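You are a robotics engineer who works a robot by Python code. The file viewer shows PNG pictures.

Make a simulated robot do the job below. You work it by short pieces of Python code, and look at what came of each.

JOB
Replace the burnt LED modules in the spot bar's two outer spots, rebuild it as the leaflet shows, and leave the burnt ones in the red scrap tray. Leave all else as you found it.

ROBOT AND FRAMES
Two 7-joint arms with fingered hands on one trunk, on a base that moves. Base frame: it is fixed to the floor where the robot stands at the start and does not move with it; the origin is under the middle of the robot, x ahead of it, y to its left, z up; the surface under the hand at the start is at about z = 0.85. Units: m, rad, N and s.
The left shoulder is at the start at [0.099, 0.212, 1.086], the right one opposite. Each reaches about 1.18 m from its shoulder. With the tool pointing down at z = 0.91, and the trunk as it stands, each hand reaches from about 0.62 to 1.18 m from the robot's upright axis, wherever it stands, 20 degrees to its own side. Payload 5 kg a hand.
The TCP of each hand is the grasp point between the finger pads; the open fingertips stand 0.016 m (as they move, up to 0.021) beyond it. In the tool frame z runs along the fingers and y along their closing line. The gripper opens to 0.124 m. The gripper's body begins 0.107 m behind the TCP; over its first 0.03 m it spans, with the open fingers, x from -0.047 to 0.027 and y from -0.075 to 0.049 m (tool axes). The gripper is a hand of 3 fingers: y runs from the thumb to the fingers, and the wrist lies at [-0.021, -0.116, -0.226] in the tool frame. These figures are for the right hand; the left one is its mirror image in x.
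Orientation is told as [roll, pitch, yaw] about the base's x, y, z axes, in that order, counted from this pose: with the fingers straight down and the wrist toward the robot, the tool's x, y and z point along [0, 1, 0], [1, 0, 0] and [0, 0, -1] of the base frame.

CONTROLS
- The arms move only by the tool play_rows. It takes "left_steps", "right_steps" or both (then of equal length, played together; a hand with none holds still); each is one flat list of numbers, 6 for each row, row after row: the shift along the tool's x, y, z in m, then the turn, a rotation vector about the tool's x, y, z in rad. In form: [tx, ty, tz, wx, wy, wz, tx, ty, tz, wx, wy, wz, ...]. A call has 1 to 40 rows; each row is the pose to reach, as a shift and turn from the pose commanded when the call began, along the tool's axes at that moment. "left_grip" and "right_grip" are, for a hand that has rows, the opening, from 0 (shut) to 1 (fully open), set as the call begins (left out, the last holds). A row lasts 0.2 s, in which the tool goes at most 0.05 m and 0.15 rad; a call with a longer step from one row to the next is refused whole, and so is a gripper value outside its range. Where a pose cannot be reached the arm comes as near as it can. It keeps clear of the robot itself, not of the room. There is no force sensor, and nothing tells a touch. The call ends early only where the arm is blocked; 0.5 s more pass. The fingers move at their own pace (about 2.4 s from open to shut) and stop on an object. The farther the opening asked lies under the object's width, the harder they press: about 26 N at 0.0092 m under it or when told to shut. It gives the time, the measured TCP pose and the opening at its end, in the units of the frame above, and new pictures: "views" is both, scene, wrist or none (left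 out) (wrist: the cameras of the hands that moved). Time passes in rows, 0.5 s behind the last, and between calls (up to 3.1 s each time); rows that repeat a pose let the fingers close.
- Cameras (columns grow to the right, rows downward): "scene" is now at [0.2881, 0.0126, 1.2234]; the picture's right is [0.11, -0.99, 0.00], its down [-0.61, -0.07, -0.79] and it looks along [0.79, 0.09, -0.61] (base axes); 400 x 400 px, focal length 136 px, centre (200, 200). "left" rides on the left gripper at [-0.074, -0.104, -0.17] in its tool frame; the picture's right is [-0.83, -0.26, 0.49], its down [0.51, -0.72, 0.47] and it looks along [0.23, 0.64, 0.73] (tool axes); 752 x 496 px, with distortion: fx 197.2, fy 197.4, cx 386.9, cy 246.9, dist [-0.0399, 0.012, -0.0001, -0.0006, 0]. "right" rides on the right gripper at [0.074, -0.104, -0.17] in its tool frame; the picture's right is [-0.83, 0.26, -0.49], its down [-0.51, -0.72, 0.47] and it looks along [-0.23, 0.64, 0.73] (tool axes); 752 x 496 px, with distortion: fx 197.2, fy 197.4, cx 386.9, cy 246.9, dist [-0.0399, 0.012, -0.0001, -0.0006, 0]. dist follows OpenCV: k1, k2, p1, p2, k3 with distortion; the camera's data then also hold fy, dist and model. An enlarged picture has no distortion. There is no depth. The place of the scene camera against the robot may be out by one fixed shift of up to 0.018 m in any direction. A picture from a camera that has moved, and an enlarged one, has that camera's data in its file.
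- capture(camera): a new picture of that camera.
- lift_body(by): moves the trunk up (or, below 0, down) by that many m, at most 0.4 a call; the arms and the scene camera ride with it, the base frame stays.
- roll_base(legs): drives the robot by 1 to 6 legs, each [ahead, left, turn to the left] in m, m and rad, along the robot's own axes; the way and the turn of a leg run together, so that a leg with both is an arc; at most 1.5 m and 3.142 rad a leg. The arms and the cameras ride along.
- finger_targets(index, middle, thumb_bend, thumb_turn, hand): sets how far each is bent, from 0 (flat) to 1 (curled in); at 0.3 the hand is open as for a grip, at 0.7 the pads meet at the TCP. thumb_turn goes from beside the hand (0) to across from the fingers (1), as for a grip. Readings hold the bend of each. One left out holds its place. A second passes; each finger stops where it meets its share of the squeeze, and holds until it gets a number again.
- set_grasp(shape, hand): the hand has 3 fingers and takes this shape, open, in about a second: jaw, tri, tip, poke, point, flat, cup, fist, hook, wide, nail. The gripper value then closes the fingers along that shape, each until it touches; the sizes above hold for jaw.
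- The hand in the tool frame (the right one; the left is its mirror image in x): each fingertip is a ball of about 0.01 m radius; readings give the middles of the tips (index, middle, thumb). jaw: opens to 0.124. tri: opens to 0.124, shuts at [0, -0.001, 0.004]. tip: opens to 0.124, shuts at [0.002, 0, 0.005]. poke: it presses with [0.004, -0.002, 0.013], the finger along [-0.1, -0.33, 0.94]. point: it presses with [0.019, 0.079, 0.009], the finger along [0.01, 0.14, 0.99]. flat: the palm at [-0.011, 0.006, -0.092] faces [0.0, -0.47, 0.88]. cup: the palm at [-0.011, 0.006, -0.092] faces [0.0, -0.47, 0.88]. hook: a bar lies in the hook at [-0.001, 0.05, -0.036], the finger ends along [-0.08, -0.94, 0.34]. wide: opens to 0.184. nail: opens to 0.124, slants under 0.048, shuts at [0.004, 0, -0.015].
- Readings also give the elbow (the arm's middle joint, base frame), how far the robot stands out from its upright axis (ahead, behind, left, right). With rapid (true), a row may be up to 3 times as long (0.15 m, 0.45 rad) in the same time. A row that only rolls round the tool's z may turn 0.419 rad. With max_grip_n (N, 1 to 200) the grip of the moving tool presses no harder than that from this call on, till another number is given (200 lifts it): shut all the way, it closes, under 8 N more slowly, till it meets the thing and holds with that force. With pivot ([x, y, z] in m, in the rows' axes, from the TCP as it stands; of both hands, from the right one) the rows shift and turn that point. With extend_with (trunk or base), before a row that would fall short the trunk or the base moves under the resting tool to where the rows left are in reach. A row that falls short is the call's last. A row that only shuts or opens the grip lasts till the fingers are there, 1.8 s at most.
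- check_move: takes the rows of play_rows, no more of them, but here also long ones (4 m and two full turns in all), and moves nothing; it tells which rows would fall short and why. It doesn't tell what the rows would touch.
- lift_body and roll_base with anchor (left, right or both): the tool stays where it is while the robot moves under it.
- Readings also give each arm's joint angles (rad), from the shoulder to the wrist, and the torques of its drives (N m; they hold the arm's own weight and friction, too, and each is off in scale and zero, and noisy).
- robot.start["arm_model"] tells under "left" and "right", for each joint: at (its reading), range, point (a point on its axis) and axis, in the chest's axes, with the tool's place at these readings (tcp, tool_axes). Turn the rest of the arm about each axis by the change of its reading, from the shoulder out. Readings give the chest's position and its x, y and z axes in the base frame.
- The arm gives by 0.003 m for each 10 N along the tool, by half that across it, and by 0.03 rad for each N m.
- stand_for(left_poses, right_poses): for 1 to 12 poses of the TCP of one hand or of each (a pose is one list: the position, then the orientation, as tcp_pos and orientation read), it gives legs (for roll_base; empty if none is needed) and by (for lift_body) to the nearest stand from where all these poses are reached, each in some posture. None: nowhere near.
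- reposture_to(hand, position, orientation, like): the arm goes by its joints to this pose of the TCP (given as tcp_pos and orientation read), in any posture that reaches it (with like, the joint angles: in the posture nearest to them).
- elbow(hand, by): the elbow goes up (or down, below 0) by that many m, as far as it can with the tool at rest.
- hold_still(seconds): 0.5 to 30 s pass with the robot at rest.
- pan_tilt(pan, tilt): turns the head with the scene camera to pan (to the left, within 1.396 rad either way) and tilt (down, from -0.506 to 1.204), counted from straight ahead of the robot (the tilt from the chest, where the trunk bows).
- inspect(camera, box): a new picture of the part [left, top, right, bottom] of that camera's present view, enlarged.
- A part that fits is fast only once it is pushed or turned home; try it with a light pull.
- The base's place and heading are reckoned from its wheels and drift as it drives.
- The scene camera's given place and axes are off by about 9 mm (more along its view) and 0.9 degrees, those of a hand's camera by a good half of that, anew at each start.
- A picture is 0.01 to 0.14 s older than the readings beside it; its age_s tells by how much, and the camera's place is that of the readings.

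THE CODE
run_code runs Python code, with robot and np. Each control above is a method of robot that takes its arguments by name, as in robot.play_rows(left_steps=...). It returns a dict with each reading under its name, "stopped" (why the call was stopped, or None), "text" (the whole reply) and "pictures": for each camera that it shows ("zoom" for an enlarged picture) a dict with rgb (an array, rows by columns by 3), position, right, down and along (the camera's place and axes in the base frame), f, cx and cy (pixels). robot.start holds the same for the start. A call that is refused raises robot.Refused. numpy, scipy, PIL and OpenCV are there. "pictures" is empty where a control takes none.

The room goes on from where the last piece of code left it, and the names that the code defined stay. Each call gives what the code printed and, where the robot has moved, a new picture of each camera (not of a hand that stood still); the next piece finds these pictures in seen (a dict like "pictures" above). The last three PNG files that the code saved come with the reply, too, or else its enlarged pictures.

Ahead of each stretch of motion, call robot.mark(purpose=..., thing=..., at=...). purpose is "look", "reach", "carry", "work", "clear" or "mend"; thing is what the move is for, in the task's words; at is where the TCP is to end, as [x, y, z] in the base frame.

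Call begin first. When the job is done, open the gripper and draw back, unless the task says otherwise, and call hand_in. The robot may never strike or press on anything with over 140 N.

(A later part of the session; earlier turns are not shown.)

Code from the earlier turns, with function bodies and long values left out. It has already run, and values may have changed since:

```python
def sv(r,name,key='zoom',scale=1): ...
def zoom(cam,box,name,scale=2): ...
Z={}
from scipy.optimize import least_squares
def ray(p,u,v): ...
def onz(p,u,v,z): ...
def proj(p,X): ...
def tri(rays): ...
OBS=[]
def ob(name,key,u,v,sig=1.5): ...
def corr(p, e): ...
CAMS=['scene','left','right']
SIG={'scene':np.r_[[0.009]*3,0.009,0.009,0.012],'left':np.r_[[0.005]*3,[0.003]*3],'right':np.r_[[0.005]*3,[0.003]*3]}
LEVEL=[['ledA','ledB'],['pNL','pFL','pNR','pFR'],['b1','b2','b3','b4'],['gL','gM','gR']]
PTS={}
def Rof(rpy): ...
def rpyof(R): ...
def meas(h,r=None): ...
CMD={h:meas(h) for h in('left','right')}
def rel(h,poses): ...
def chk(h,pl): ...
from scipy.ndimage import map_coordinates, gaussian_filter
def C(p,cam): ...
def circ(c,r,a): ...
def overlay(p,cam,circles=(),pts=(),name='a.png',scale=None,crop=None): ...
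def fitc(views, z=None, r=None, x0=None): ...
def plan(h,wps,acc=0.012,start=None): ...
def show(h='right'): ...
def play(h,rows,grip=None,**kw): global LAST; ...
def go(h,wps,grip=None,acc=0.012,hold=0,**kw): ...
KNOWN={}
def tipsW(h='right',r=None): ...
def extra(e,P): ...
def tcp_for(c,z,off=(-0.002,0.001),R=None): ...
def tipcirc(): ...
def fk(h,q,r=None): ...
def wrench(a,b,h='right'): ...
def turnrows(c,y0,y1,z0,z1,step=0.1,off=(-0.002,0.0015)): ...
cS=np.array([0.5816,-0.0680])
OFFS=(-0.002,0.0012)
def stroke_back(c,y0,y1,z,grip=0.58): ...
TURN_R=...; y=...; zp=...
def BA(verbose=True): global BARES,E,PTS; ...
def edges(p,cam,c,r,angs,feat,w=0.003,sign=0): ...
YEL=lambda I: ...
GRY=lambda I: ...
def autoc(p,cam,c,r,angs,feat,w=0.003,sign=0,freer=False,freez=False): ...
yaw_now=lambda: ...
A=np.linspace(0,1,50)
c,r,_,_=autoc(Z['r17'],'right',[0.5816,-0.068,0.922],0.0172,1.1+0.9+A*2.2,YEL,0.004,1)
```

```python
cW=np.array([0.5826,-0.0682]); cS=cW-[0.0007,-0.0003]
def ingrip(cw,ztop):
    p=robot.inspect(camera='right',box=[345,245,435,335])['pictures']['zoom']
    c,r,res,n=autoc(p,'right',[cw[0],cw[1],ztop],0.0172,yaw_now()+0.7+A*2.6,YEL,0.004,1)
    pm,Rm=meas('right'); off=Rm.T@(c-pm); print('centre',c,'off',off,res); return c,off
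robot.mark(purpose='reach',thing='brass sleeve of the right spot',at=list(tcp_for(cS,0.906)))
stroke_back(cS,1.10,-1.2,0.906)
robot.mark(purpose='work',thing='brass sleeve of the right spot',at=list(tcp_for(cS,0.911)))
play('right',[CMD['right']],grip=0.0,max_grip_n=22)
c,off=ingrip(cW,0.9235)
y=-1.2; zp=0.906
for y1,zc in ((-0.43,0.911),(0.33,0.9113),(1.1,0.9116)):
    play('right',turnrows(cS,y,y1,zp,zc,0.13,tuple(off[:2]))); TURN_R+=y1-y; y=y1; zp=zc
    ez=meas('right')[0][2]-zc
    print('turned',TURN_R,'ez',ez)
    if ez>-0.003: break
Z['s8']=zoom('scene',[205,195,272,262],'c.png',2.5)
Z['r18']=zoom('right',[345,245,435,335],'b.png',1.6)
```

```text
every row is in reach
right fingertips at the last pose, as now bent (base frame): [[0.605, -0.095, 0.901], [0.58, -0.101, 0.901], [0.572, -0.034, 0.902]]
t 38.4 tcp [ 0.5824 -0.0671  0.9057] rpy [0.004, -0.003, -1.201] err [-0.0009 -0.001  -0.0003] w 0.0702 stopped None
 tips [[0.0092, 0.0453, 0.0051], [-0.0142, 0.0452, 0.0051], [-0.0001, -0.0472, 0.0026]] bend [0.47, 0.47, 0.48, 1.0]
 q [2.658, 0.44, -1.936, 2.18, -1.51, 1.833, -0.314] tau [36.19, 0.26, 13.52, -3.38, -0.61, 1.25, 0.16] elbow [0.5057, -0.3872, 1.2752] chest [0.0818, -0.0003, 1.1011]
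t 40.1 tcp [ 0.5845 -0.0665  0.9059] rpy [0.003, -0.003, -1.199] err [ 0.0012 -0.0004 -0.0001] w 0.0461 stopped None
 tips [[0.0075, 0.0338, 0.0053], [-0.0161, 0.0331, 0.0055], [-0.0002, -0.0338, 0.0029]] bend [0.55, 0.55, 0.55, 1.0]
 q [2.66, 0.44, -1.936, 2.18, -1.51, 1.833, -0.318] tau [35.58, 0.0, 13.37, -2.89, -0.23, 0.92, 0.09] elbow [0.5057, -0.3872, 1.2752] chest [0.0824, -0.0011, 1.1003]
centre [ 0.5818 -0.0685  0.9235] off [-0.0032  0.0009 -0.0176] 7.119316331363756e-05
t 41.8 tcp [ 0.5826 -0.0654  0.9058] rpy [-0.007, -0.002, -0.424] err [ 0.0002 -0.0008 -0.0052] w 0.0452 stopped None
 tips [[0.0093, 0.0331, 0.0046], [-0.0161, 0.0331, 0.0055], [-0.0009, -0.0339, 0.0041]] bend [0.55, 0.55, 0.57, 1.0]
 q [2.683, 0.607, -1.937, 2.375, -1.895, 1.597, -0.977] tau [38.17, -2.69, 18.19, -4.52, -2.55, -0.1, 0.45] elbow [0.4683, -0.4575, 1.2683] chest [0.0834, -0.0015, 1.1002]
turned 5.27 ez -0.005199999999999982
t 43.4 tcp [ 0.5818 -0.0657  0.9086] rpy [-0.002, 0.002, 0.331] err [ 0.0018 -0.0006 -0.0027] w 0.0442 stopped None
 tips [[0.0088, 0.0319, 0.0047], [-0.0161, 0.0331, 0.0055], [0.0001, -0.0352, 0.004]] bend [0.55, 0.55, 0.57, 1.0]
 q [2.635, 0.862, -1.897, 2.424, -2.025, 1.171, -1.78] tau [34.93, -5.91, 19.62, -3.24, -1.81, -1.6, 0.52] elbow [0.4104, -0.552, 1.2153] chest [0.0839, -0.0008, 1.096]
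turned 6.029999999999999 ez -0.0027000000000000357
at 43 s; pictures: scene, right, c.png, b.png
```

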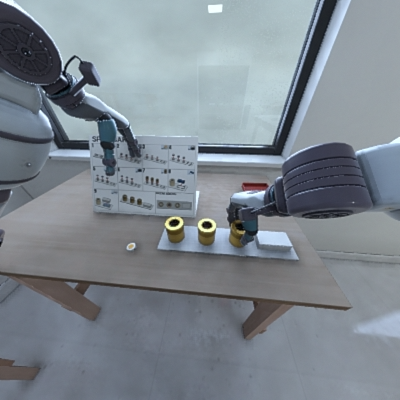

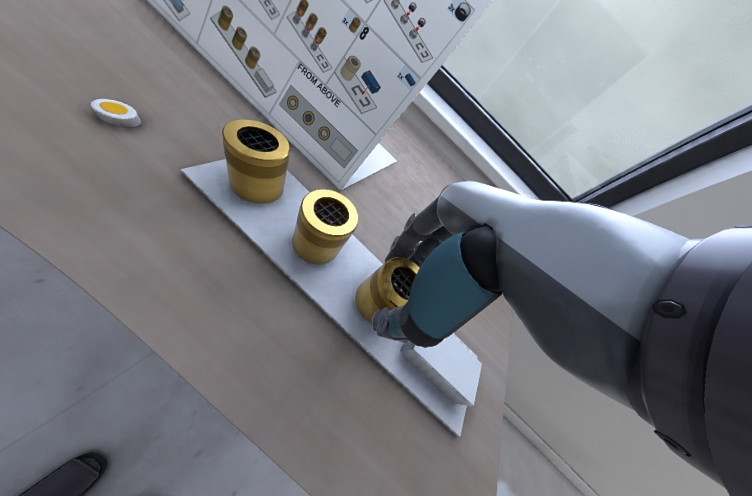

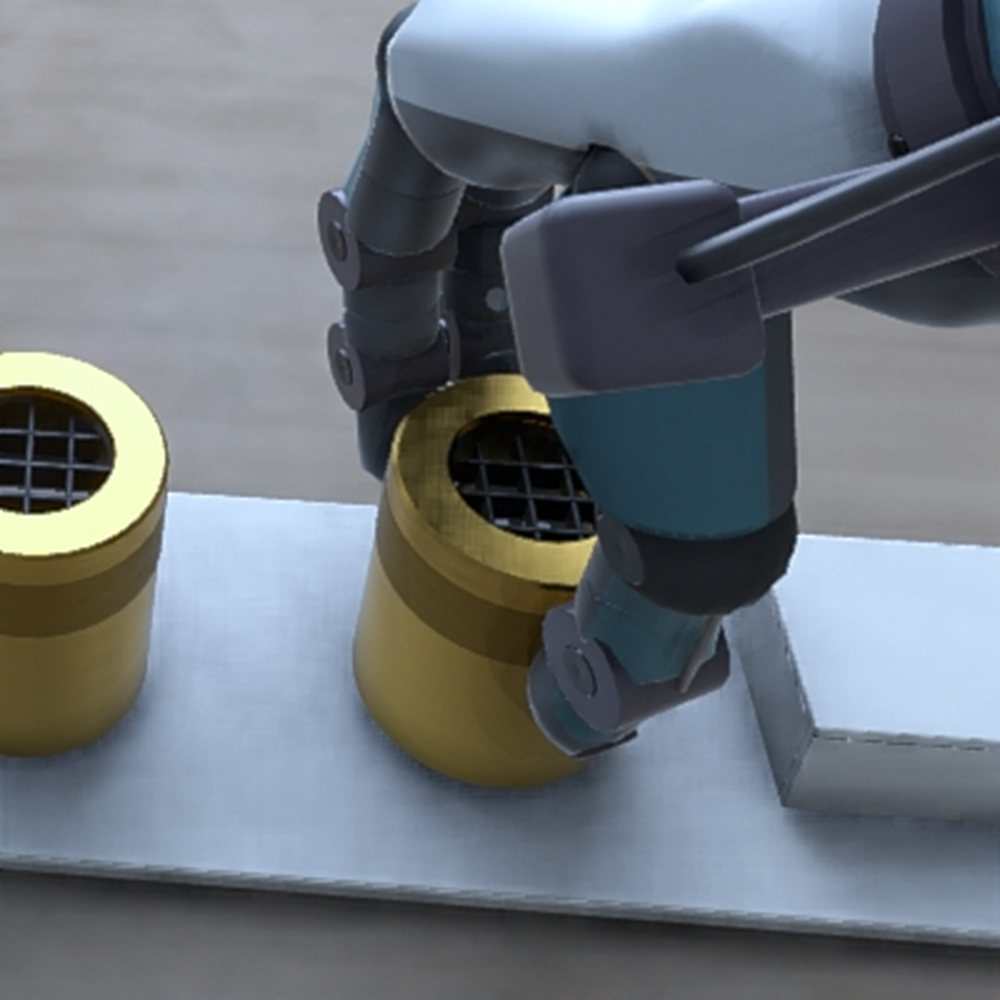

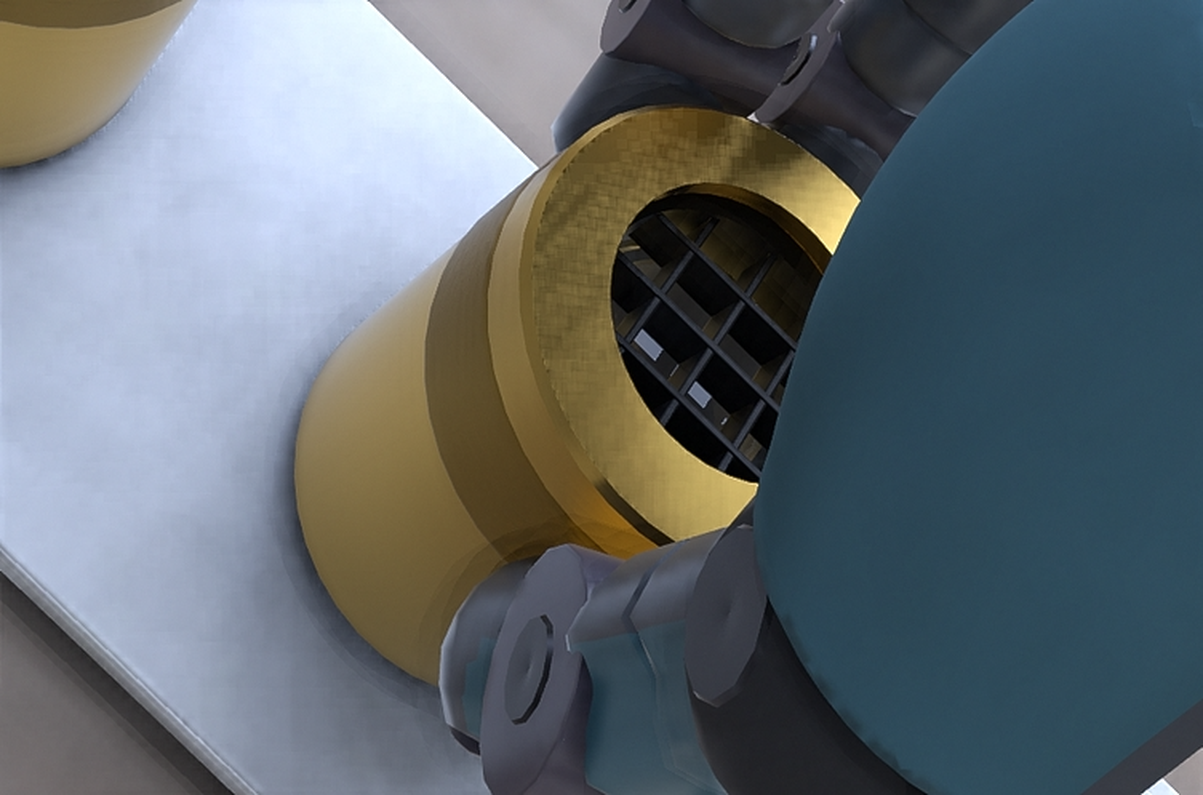

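```python
play('right',turnrows(cS,0.33,1.1,0.9113,0.9135,0.13,tuple(off[:2]))); TURN_R+=0.77
print('turned',TURN_R,'ez',meas('right')[0][2]-0.9135)
Z['s8']=zoom('scene',[205,195,272,262],'c.png',2.5)
Z['r18']=zoom('right',[345,245,435,335],'b.png',1.6)
```

```text
t 45.0 tcp [ 0.5809 -0.0681  0.9076] rpy [-0.001, -0.005, 1.099] err [ 0.0023 -0.0008 -0.0059] w 0.0443 stopped None
 tips [[0.0088, 0.0319, 0.0047], [-0.0161, 0.0331, 0.0055], [0.0001, -0.0352, 0.004]] bend [0.55, 0.55, 0.57, 1.0]
 q [2.601, 0.972, -1.906, 2.283, -1.545, 0.787, -2.911] tau [36.59, -5.3, 21.53, -3.18, 0.06, -3.09, 0.4] elbow [0.3777, -0.5876, 1.1919] chest [0.0844, 0.0, 1.0978]
turned 6.799999999999999 ez -0.005900000000000016
at 45 s; pictures: scene, right, c.png, b.png
```

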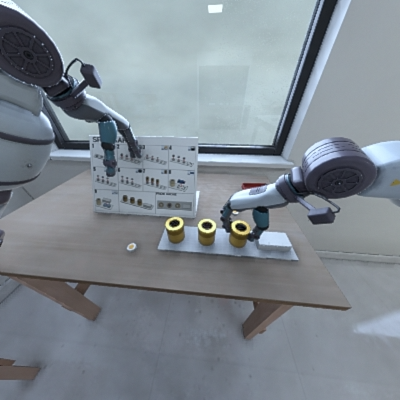

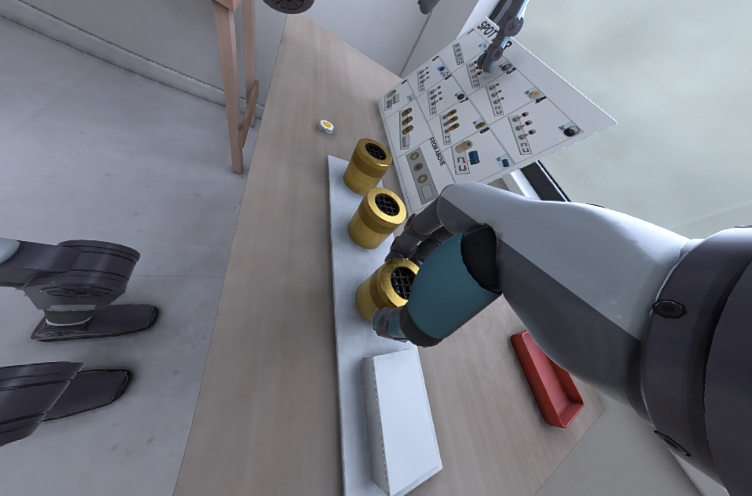

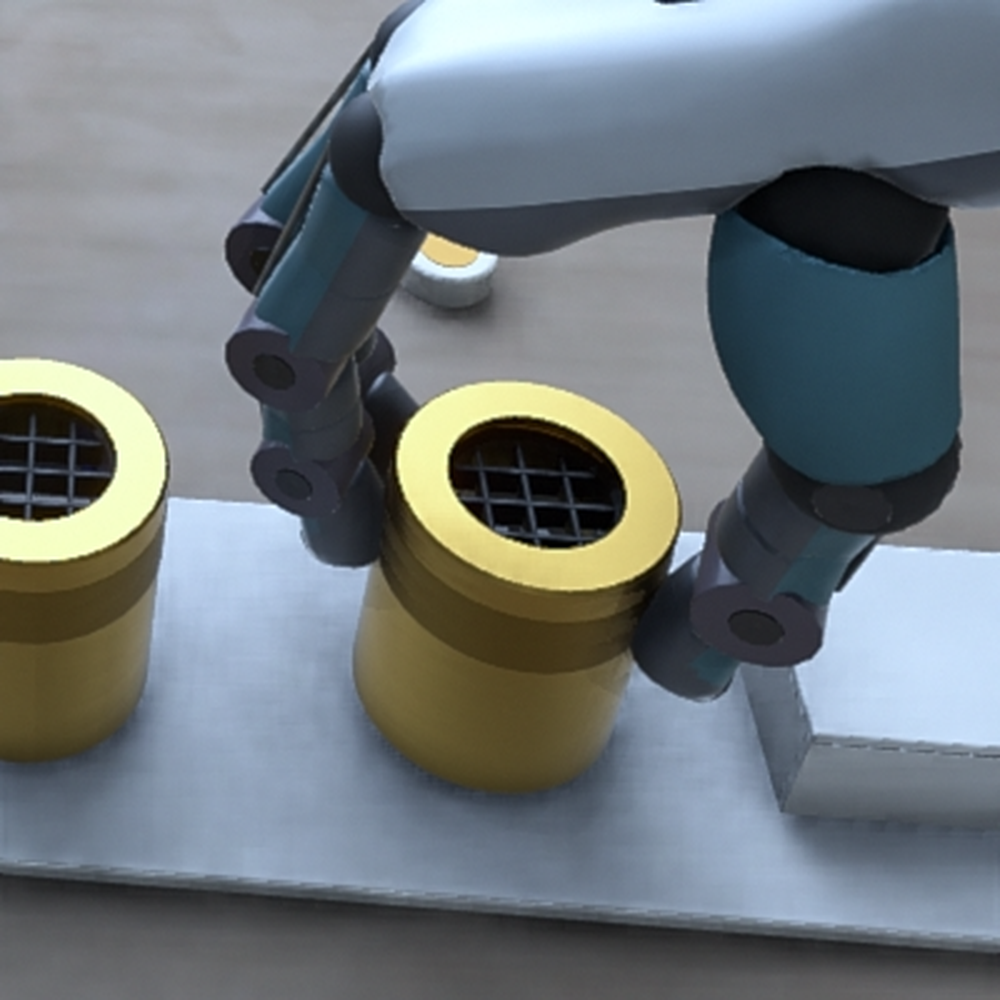

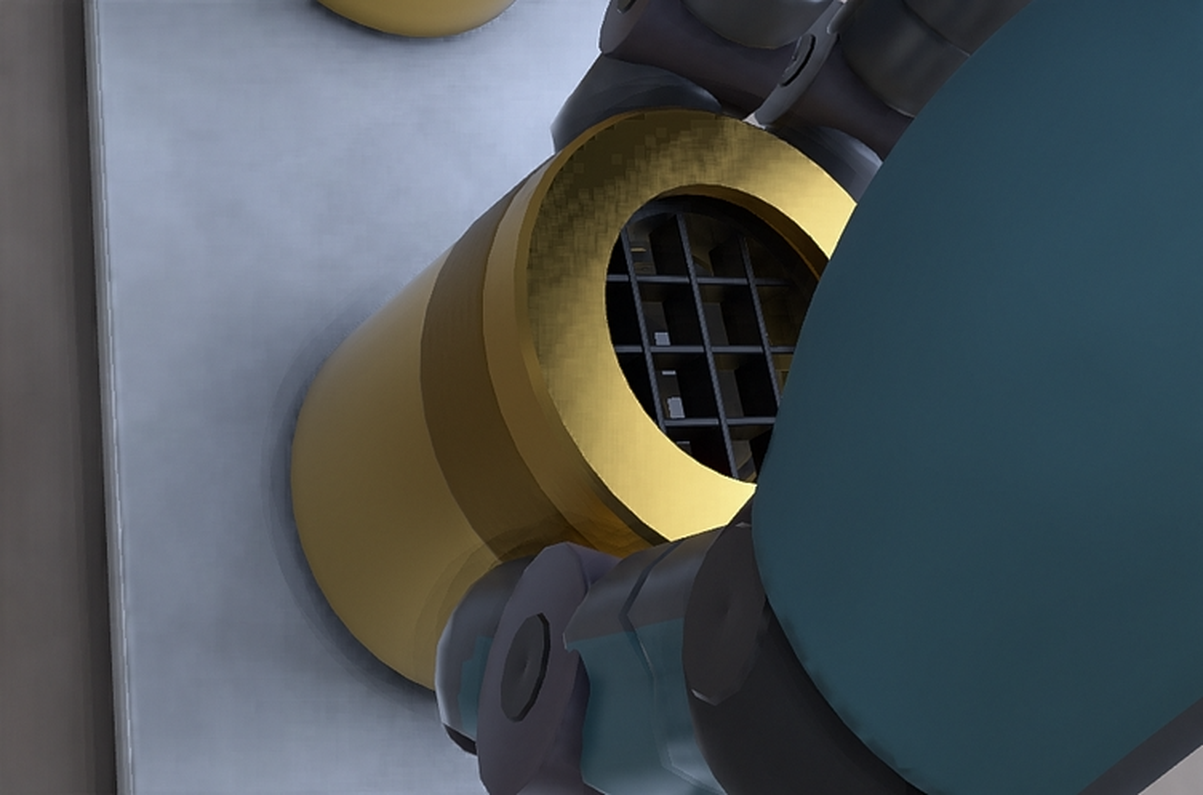

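```python
def unscrew(cW,z,ztop,ya=-1.35,yb=1.1,ten=0.006):
    cS=cW-[0.0009,-0.0004]
    robot.mark(purpose='reach',thing=THING,at=list(tcp_for(cS,z)))
    stroke_back(cS,yaw_now(),ya,z)
    robot.mark(purpose='work',thing=THING,at=list(tcp_for(cS,z+ten)))
    play('right',[CMD['right']],grip=0.0,max_grip_n=22)
    c,off=ingrip(cW,ztop); o=tuple(off[:2]); ym=ya+0.6
    play('right',turnrows(cS,ya,ym,z,z+ten,0.15,o)+turnrows(cS,ym,yb,z+ten,z+ten+0.0007,0.148,o))
    ez=meas('right')[0][2]-CMD['right'][0][2]; print('ez',ez); return yb-ya,ez,off
THING='brass sleeve of the right spot'
d,ez,off=unscrew(cW,0.9065,0.924); TURN_R+=d; print(TURN_R)
Z['s8']=zoom('scene',[205,195,272,262],'c.png',2.5)
Z['r18']=zoom('right',[345,245,435,335],'b.png',1.6)
```

```text
every row is in reach
right fingertips at the last pose, as now bent (base frame): [[0.6, -0.096, 0.901], [0.576, -0.102, 0.901], [0.576, -0.032, 0.902]]
t 48.8 tcp [ 0.5845 -0.0673  0.9055] rpy [-0.001, -0.001, -1.347] err [ 0.0011 -0.0011 -0.001 ] w 0.0715 stopped None
 tips [[0.0084, 0.045, 0.0048], [-0.0165, 0.0454, 0.005], [0.0002, -0.0467, 0.0032]] bend [0.47, 0.47, 0.47, 1.0]
 q [2.648, 0.424, -1.925, 2.131, -1.426, 1.866, -0.206] tau [35.98, 1.49, 13.14, -3.06, -0.47, 1.21, 0.19] elbow [0.5106, -0.3777, 1.2701] chest [0.0813, 0.0012, 1.0991]
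t 50.5 tcp [ 0.584  -0.0667  0.9054] rpy [-0.001, -0.003, -1.349] err [ 0.0006 -0.0005 -0.0011] w 0.0462 stopped None
 tips [[0.0085, 0.0337, 0.0052], [-0.0159, 0.0318, 0.0048], [-0.0004, -0.0338, 0.003]] bend [0.54, 0.56, 0.55, 1.0]
 q [2.646, 0.424, -1.927, 2.131, -1.426, 1.868, -0.204] tau [36.94, -0.64, 14.24, -3.96, -0.49, 0.69, 0.18] elbow [0.5115, -0.376, 1.2697] chest [0.0813, 0.0012, 1.0991]
centre [ 0.5814 -0.0672  0.924 ] off [-0.0026 -0.     -0.0186] 5.654270352950172e-05
t 54.3 tcp [ 0.581  -0.0683  0.9073] rpy [-0.001, 0.003, 1.104] err [ 0.0017 -0.0017 -0.0059] w 0.0437 stopped None
 tips [[0.0092, 0.0324, 0.0048], [-0.0173, 0.0314, 0.0057], [0.0002, -0.0352, 0.0041]] bend [0.55, 0.56, 0.57, 1.0]
 q [2.594, 0.969, -1.885, 2.278, -1.532, 0.806, -2.922] tau [36.37, -6.03, 21.94, -2.54, 0.46, -3.17, 0.47] elbow [0.381, -0.5866, 1.188] chest [0.085, -0.0009, 1.0952]
ez -0.005900000000000016
9.25
at 54 s; pictures: scene, c.png, b.png
```

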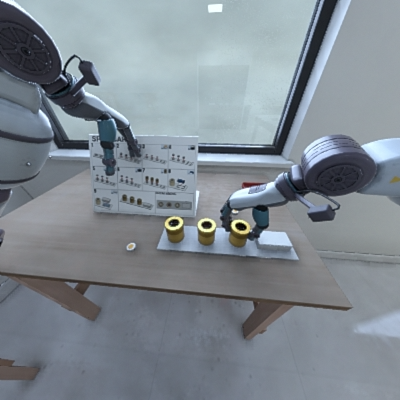

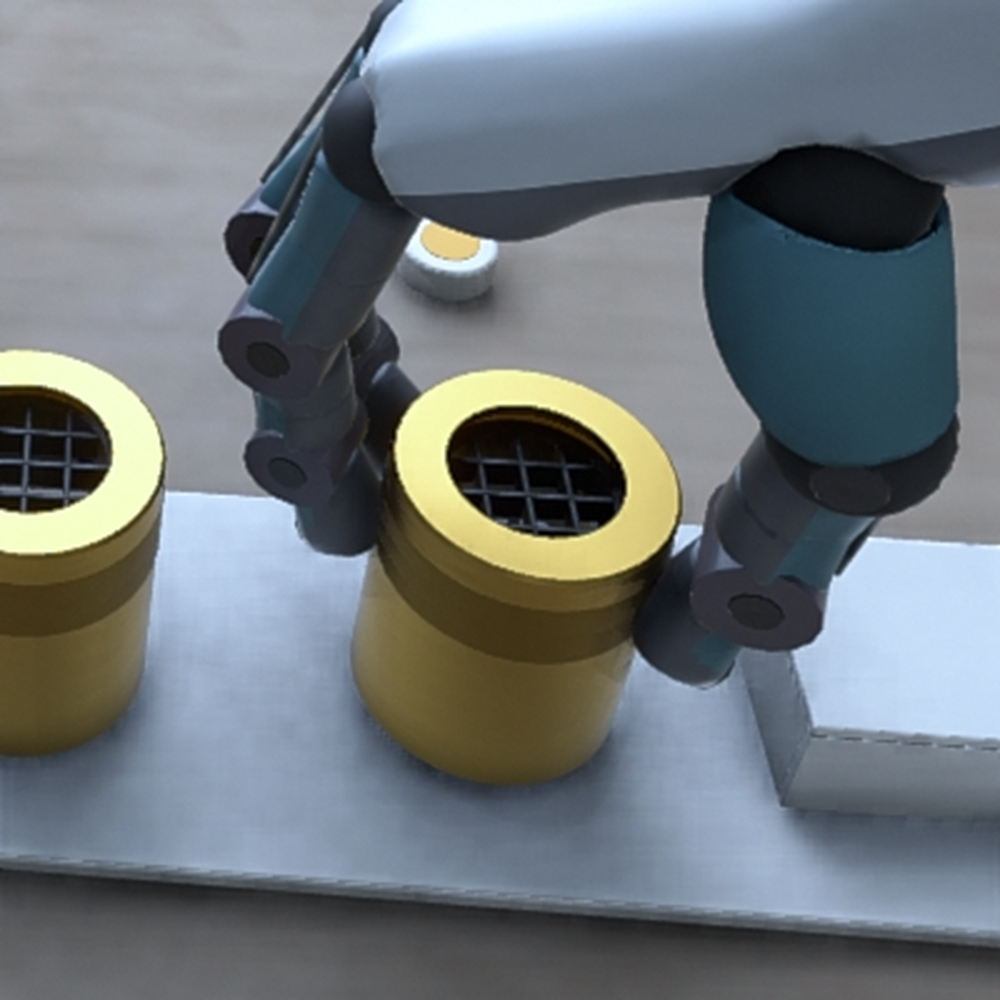

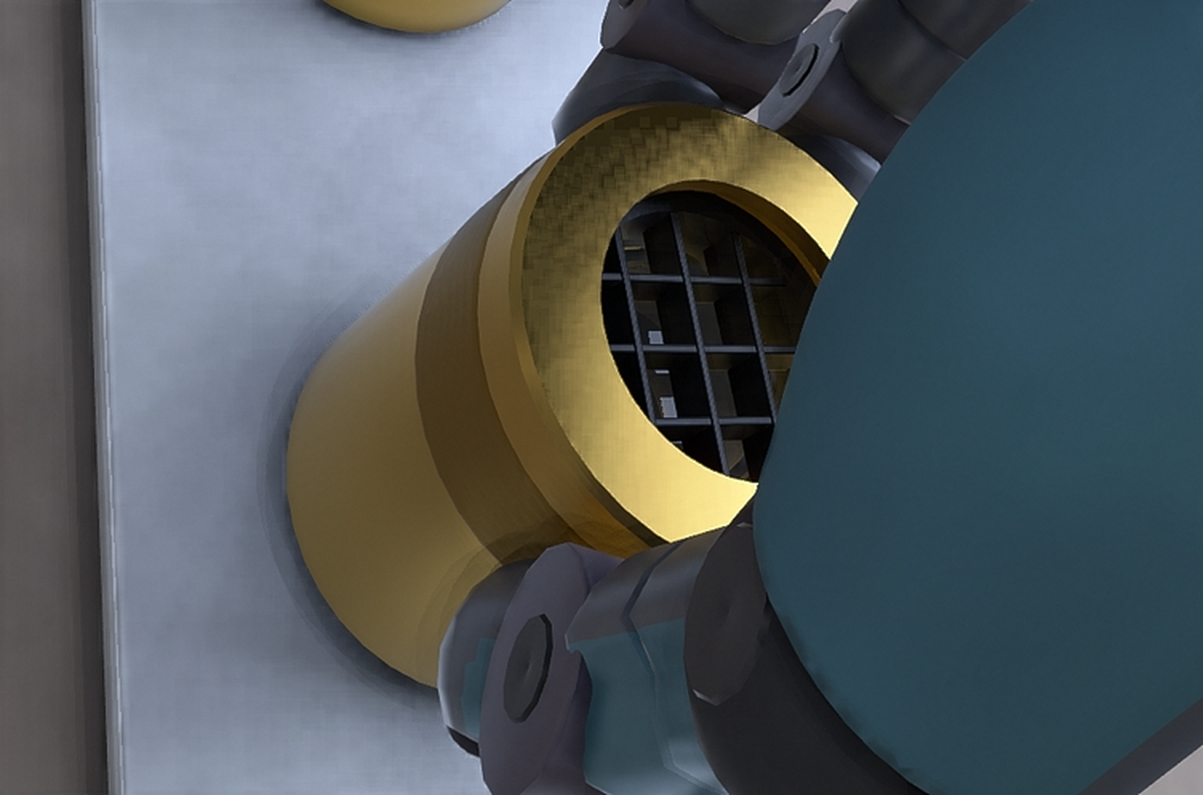

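```python
d,ez,off=unscrew(cW,0.907,0.925); TURN_R+=d; print(TURN_R)
Z['s8']=zoom('scene',[205,195,272,262],'c.png',2.5)
Z['r18']=zoom('right',[345,245,435,335],'b.png',1.6)
```

```text
every row is in reach
right fingertips at the last pose, as now bent (base frame): [[0.6, -0.097, 0.902], [0.574, -0.101, 0.902], [0.576, -0.032, 0.903]]
t 58.0 tcp [ 0.5828 -0.0676  0.907 ] rpy [0.0, 0.003, -1.356] err [-0.0006 -0.0014  0.    ] w 0.0733 stopped None
 tips [[0.0093, 0.0458, 0.0049], [-0.0164, 0.046, 0.0052], [0.0003, -0.0468, 0.0041]] bend [0.46, 0.46, 0.46, 1.0]
 q [2.63, 0.431, -1.909, 2.133, -1.429, 1.88, -0.195] tau [37.07, 0.99, 13.47, -3.54, -0.35, 1.33, 0.17] elbow [0.5114, -0.3806, 1.2634] chest [0.0834, -0.001, 1.0991]
t 59.7 tcp [ 0.5826 -0.0678  0.907 ] rpy [-0.002, 0.001, -1.348] err [-0.0008 -0.0016  0.    ] w 0.0484 stopped None
 tips [[0.0079, 0.0341, 0.0056], [-0.0162, 0.0331, 0.0049], [0.0001, -0.0341, 0.003]] bend [0.54, 0.55, 0.54, 1.0]
 q [2.63, 0.429, -1.909, 2.133, -1.431, 1.881, -0.199] tau [37.31, 0.42, 14.32, -3.4, -0.56, 1.18, 0.22] elbow [0.5128, -0.3804, 1.2647] chest [0.0831, -0.001, 1.0992]
centre [ 0.5825 -0.068   0.925 ] off [-0.0002  0.0002 -0.018 ] 0.00011608804125581851
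t 63.6 tcp [ 0.5814 -0.0683  0.9086] rpy [0.005, -0.003, 1.103] err [-0.0001 -0.0004 -0.0051] w 0.0439 stopped None
 tips [[0.0094, 0.0345, 0.005], [-0.0164, 0.0319, 0.0049], [-0.0004, -0.0344, 0.0032]] bend [0.54, 0.56, 0.57, 1.0]
 q [2.559, 0.977, -1.862, 2.272, -1.539, 0.813, -2.93] tau [35.77, -4.5, 20.29, -4.8, -0.68, -2.74, 0.18] elbow [0.3803, -0.5881, 1.1807] chest [0.0834, -0.0009, 1.099]
ez -0.0051000000000001044
11.7
at 64 s; pictures: scene, c.png, b.png
```

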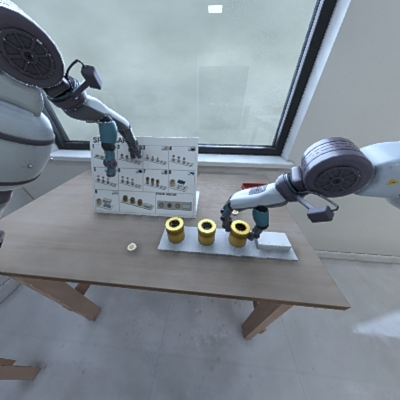

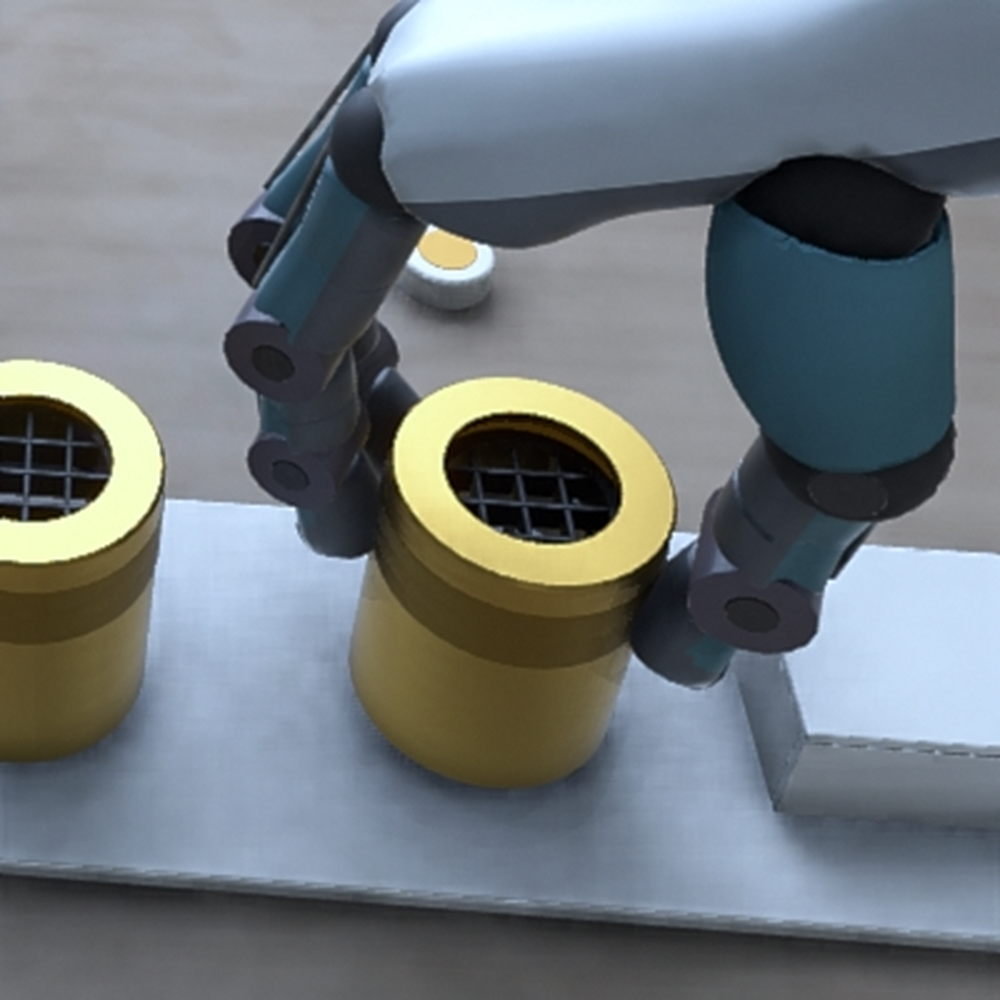

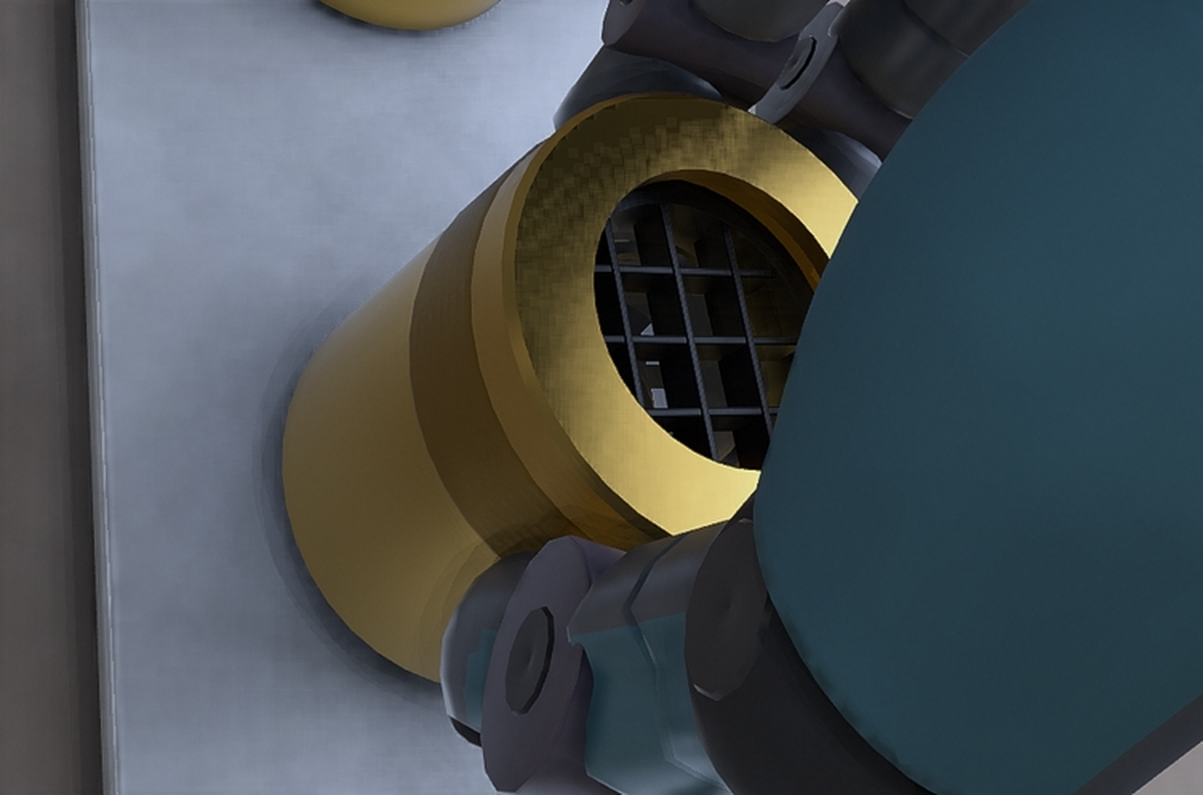

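```python
d,ez,off=unscrew(cW,0.9075,0.9257); TURN_R+=d; print(TURN_R)
Z['s8']=zoom('scene',[205,195,272,262],'c.png',2.5)
Z['r18']=zoom('right',[345,245,435,335],'b.png',1.6)
```

```text
every row is in reach
right fingertips at the last pose, as now bent (base frame): [[0.6, -0.098, 0.902], [0.575, -0.101, 0.902], [0.576, -0.033, 0.903]]
t 67.3 tcp [ 0.585  -0.0663  0.9059] rpy [0.004, 0.0, -1.349] err [ 0.0016 -0.0001 -0.0016] w 0.0731 stopped None
 tips [[0.0096, 0.0467, 0.005], [-0.0155, 0.0458, 0.0053], [0.0004, -0.0473, 0.0041]] bend [0.47, 0.47, 0.46, 1.0]
 q [2.653, 0.424, -1.925, 2.133, -1.424, 1.862, -0.202] tau [36.78, 1.18, 12.89, -3.46, -0.48, 1.35, 0.12] elbow [0.5105, -0.3771, 1.2716] chest [0.0825, -0.0008, 1.0976]
t 69.0 tcp [ 0.5845 -0.0682  0.9064] rpy [0.002, 0.0, -1.347] err [ 0.0011 -0.002  -0.0011] w 0.0458 stopped None
 tips [[0.0093, 0.0332, 0.0055], [-0.0158, 0.0331, 0.005], [-0.0001, -0.0344, 0.0046]] bend [0.55, 0.55, 0.55, 1.0]
 q [2.653, 0.426, -1.925, 2.133, -1.426, 1.864, -0.206] tau [36.53, -0.34, 14.15, -3.27, -0.21, 0.72, 0.12] elbow [0.51, -0.3795, 1.2679] chest [0.0827, -0.0013, 1.0976]
centre [ 0.581  -0.0687  0.9257] off [-0.0035 -0.0003 -0.0193] 7.9220682114918e-05
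t 72.8 tcp [ 0.581  -0.0673  0.9086] rpy [0.002, -0.004, 1.099] err [ 0.0022 -0.0013 -0.0056] w 0.043 stopped None
 tips [[0.0082, 0.0325, 0.0041], [-0.0156, 0.0309, 0.0048], [0.0011, -0.0352, 0.004]] bend [0.56, 0.56, 0.56, 1.0]
 q [2.59, 0.972, -1.883, 2.279, -1.536, 0.803, -2.915] tau [37.03, -5.42, 22.11, -3.53, 0.18, -3.09, 0.41] elbow [0.3799, -0.5878, 1.187] chest [0.0844, 0.0007, 1.0962]
ez -0.005600000000000049
14.149999999999999
at 73 s; pictures: scene, c.png, b.png
```

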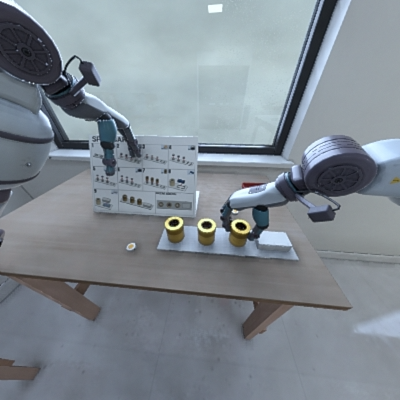

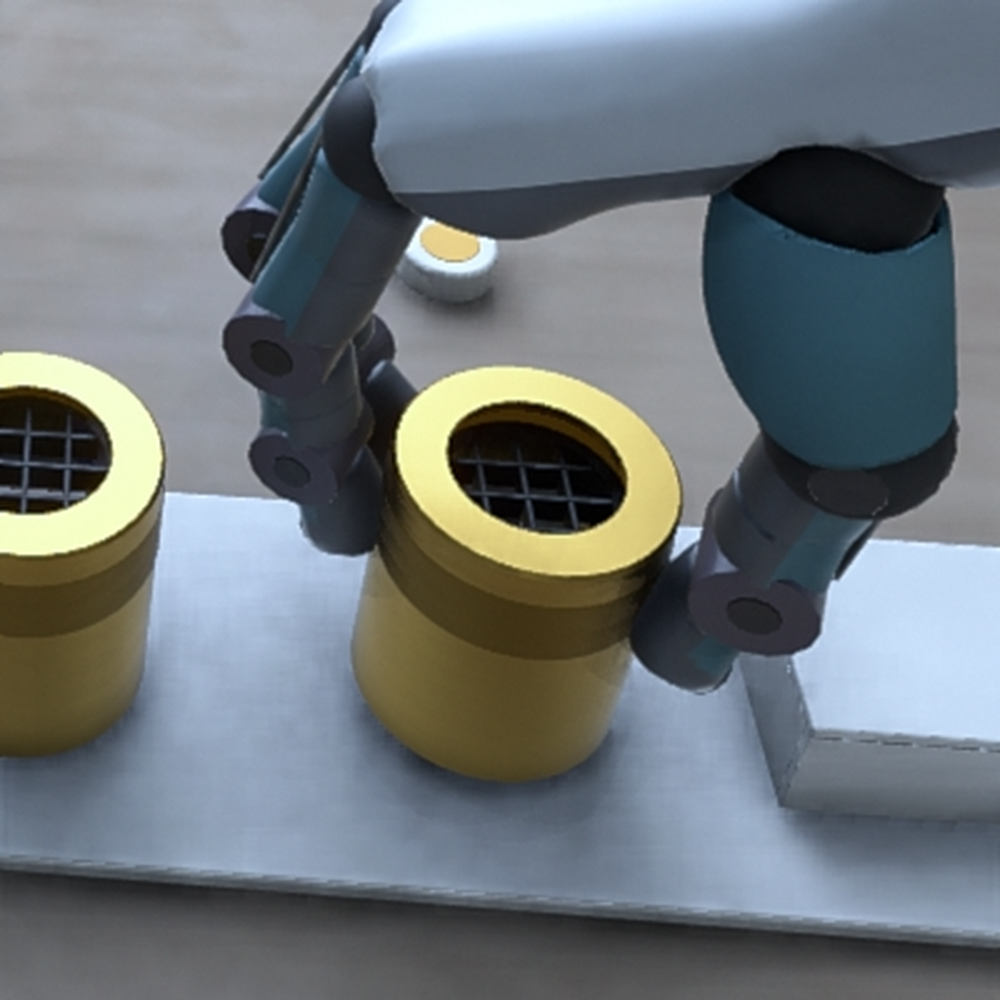

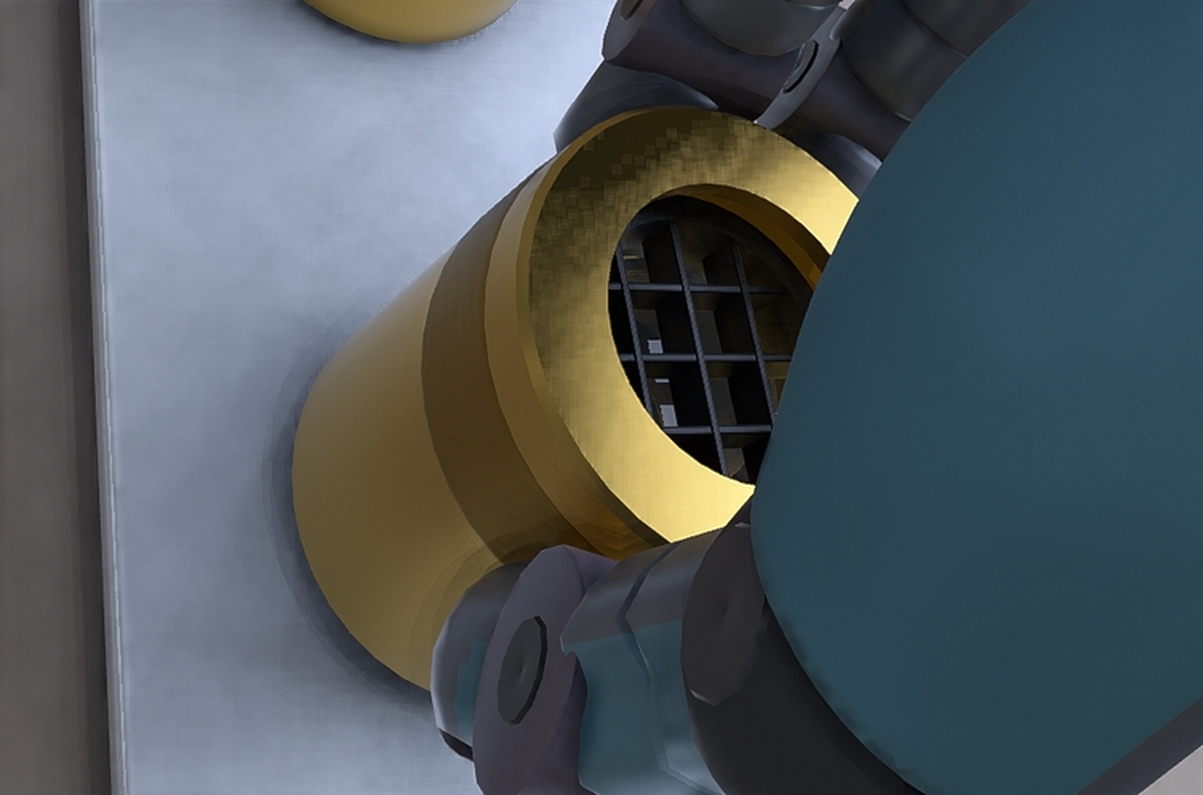

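```python
for k in range(2):
    zt=0.9217+TURN_R/(2*np.pi)*0.002
    d,ez,off=unscrew(cW,zt-0.018,zt); TURN_R+=d; print(TURN_R)
    if ez>-0.0035: break
Z['s8']=zoom('scene',[205,195,272,262],'c.png',2.5)
Z['r18']=zoom('right',[345,245,435,335],'b.png',1.6)
```

```text
every row is in reach
right fingertips at the last pose, as now bent (base frame): [[0.599, -0.096, 0.903], [0.575, -0.1, 0.903], [0.577, -0.032, 0.904]]
t 76.5 tcp [ 0.5834 -0.0668  0.9073] rpy [0.003, 0.004, -1.353] err [ 0.     -0.0006 -0.0009] w 0.0719 stopped None
 tips [[0.0091, 0.0457, 0.0044], [-0.0149, 0.0461, 0.0051], [0.0, -0.0469, 0.0043]] bend [0.46, 0.47, 0.47, 0.99]
 q [2.648, 0.431, -1.915, 2.133, -1.421, 1.871, -0.201] tau [35.82, -0.18, 13.33, -3.82, -0.32, 1.33, 0.19] elbow [0.509, -0.3802, 1.267] chest [0.0828, -0.0008, 1.0963]
t 78.3 tcp [ 0.5832 -0.0672  0.9071] rpy [-0.001, 0.004, -1.35] err [-0.0002 -0.001  -0.0011] w 0.0451 stopped None
 tips [[0.0075, 0.0327, 0.0054], [-0.0153, 0.0323, 0.0054], [-0.0001, -0.0345, 0.0034]] bend [0.55, 0.56, 0.56, 1.0]
 q [2.648, 0.431, -1.915, 2.133, -1.422, 1.873, -0.204] tau [37.03, -0.85, 14.14, -3.41, -0.26, 0.68, 0.21] elbow [0.509, -0.3802, 1.267] chest [0.0825, -0.0008, 1.0964]
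centre [ 0.5801 -0.0685  0.9262] off [-0.0034  0.0005 -0.0191] 7.561021718551289e-05
t 82.2 tcp [ 0.5808 -0.0668  0.9102] rpy [-0.003, 0.0, 1.099] err [ 0.0024 -0.0001 -0.0047] w 0.0435 stopped None
 tips [[0.0091, 0.0322, 0.0051], [-0.0156, 0.0309, 0.0058], [0.0006, -0.0344, 0.0041]] bend [0.55, 0.56, 0.57, 1.0]
 q [2.581, 0.972, -1.873, 2.281, -1.545, 0.812, -2.911] tau [35.57, -4.99, 20.96, -2.59, 0.32, -2.58, 0.42] elbow [0.3789, -0.5849, 1.1858] chest [0.0832, -0.0007, 1.0964]
ez -0.004704084889500582
16.599999999999998
every row is in reach
right fingertips at the last pose, as now bent (base frame): [[0.6, -0.097, 0.904], [0.575, -0.1, 0.904], [0.577, -0.032, 0.905]]
t 85.8 tcp [ 0.584  -0.0676  0.9065] rpy [0.004, 0.001, -1.35] err [ 0.0006 -0.0014 -0.0025] w 0.0717 stopped None
 tips [[0.0093, 0.0457, 0.0054], [-0.0167, 0.0462, 0.0058], [-0.0005, -0.047, 0.0044]] bend [0.47, 0.47, 0.47, 0.99]
 q [2.639, 0.431, -1.915, 2.136, -1.433, 1.873, -0.199] tau [36.71, 0.21, 13.56, -3.85, -0.4, 1.34, 0.17] elbow [0.5109, -0.3811, 1.2681] chest [0.0831, -0.0002, 1.1]
t 87.4 tcp [ 0.5842 -0.068   0.9069] rpy [0.003, 0.0, -1.345] err [ 0.0008 -0.0018 -0.0021] w 0.0454 stopped None
 tips [[0.0093, 0.0316, 0.0054], [-0.0163, 0.0322, 0.0052], [0.0002, -0.0352, 0.0033]] bend [0.56, 0.56, 0.55, 1.0]
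 q [2.639, 0.431, -1.915, 2.136, -1.433, 1.874, -0.202] tau [36.7, -0.25, 14.09, -3.73, -0.51, 0.96, 0.28] elbow [0.5109, -0.3811, 1.2681] chest [0.0833, -0.0004, 1.0999]
centre [ 0.581  -0.0683  0.927 ] off [-0.0031 -0.0004 -0.0201] 7.005082127471002e-05
t 92.0 tcp [ 0.5788 -0.0667  0.9144] rpy [0.002, -0.004, 1.099] err [-0.0003 -0.0007 -0.0013] w 0.043 stopped None
 tips [[0.0098, 0.0308, 0.0054], [-0.0167, 0.0308, 0.0044], [0.0011, -0.0356, 0.0041]] bend [0.57, 0.56, 0.57, 1.0]
 q [2.567, 0.977, -1.852, 2.279, -1.536, 0.82, -2.915] tau [31.01, -4.79, 15.61, -2.34, 0.05, -1.36, 0.19] elbow [0.3795, -0.5902, 1.1833] chest [0.0828, -0.0006, 1.0978]
ez -0.0012839441106509142
19.049999999999997
at 92 s; pictures: scene, right, c.png, b.png
```

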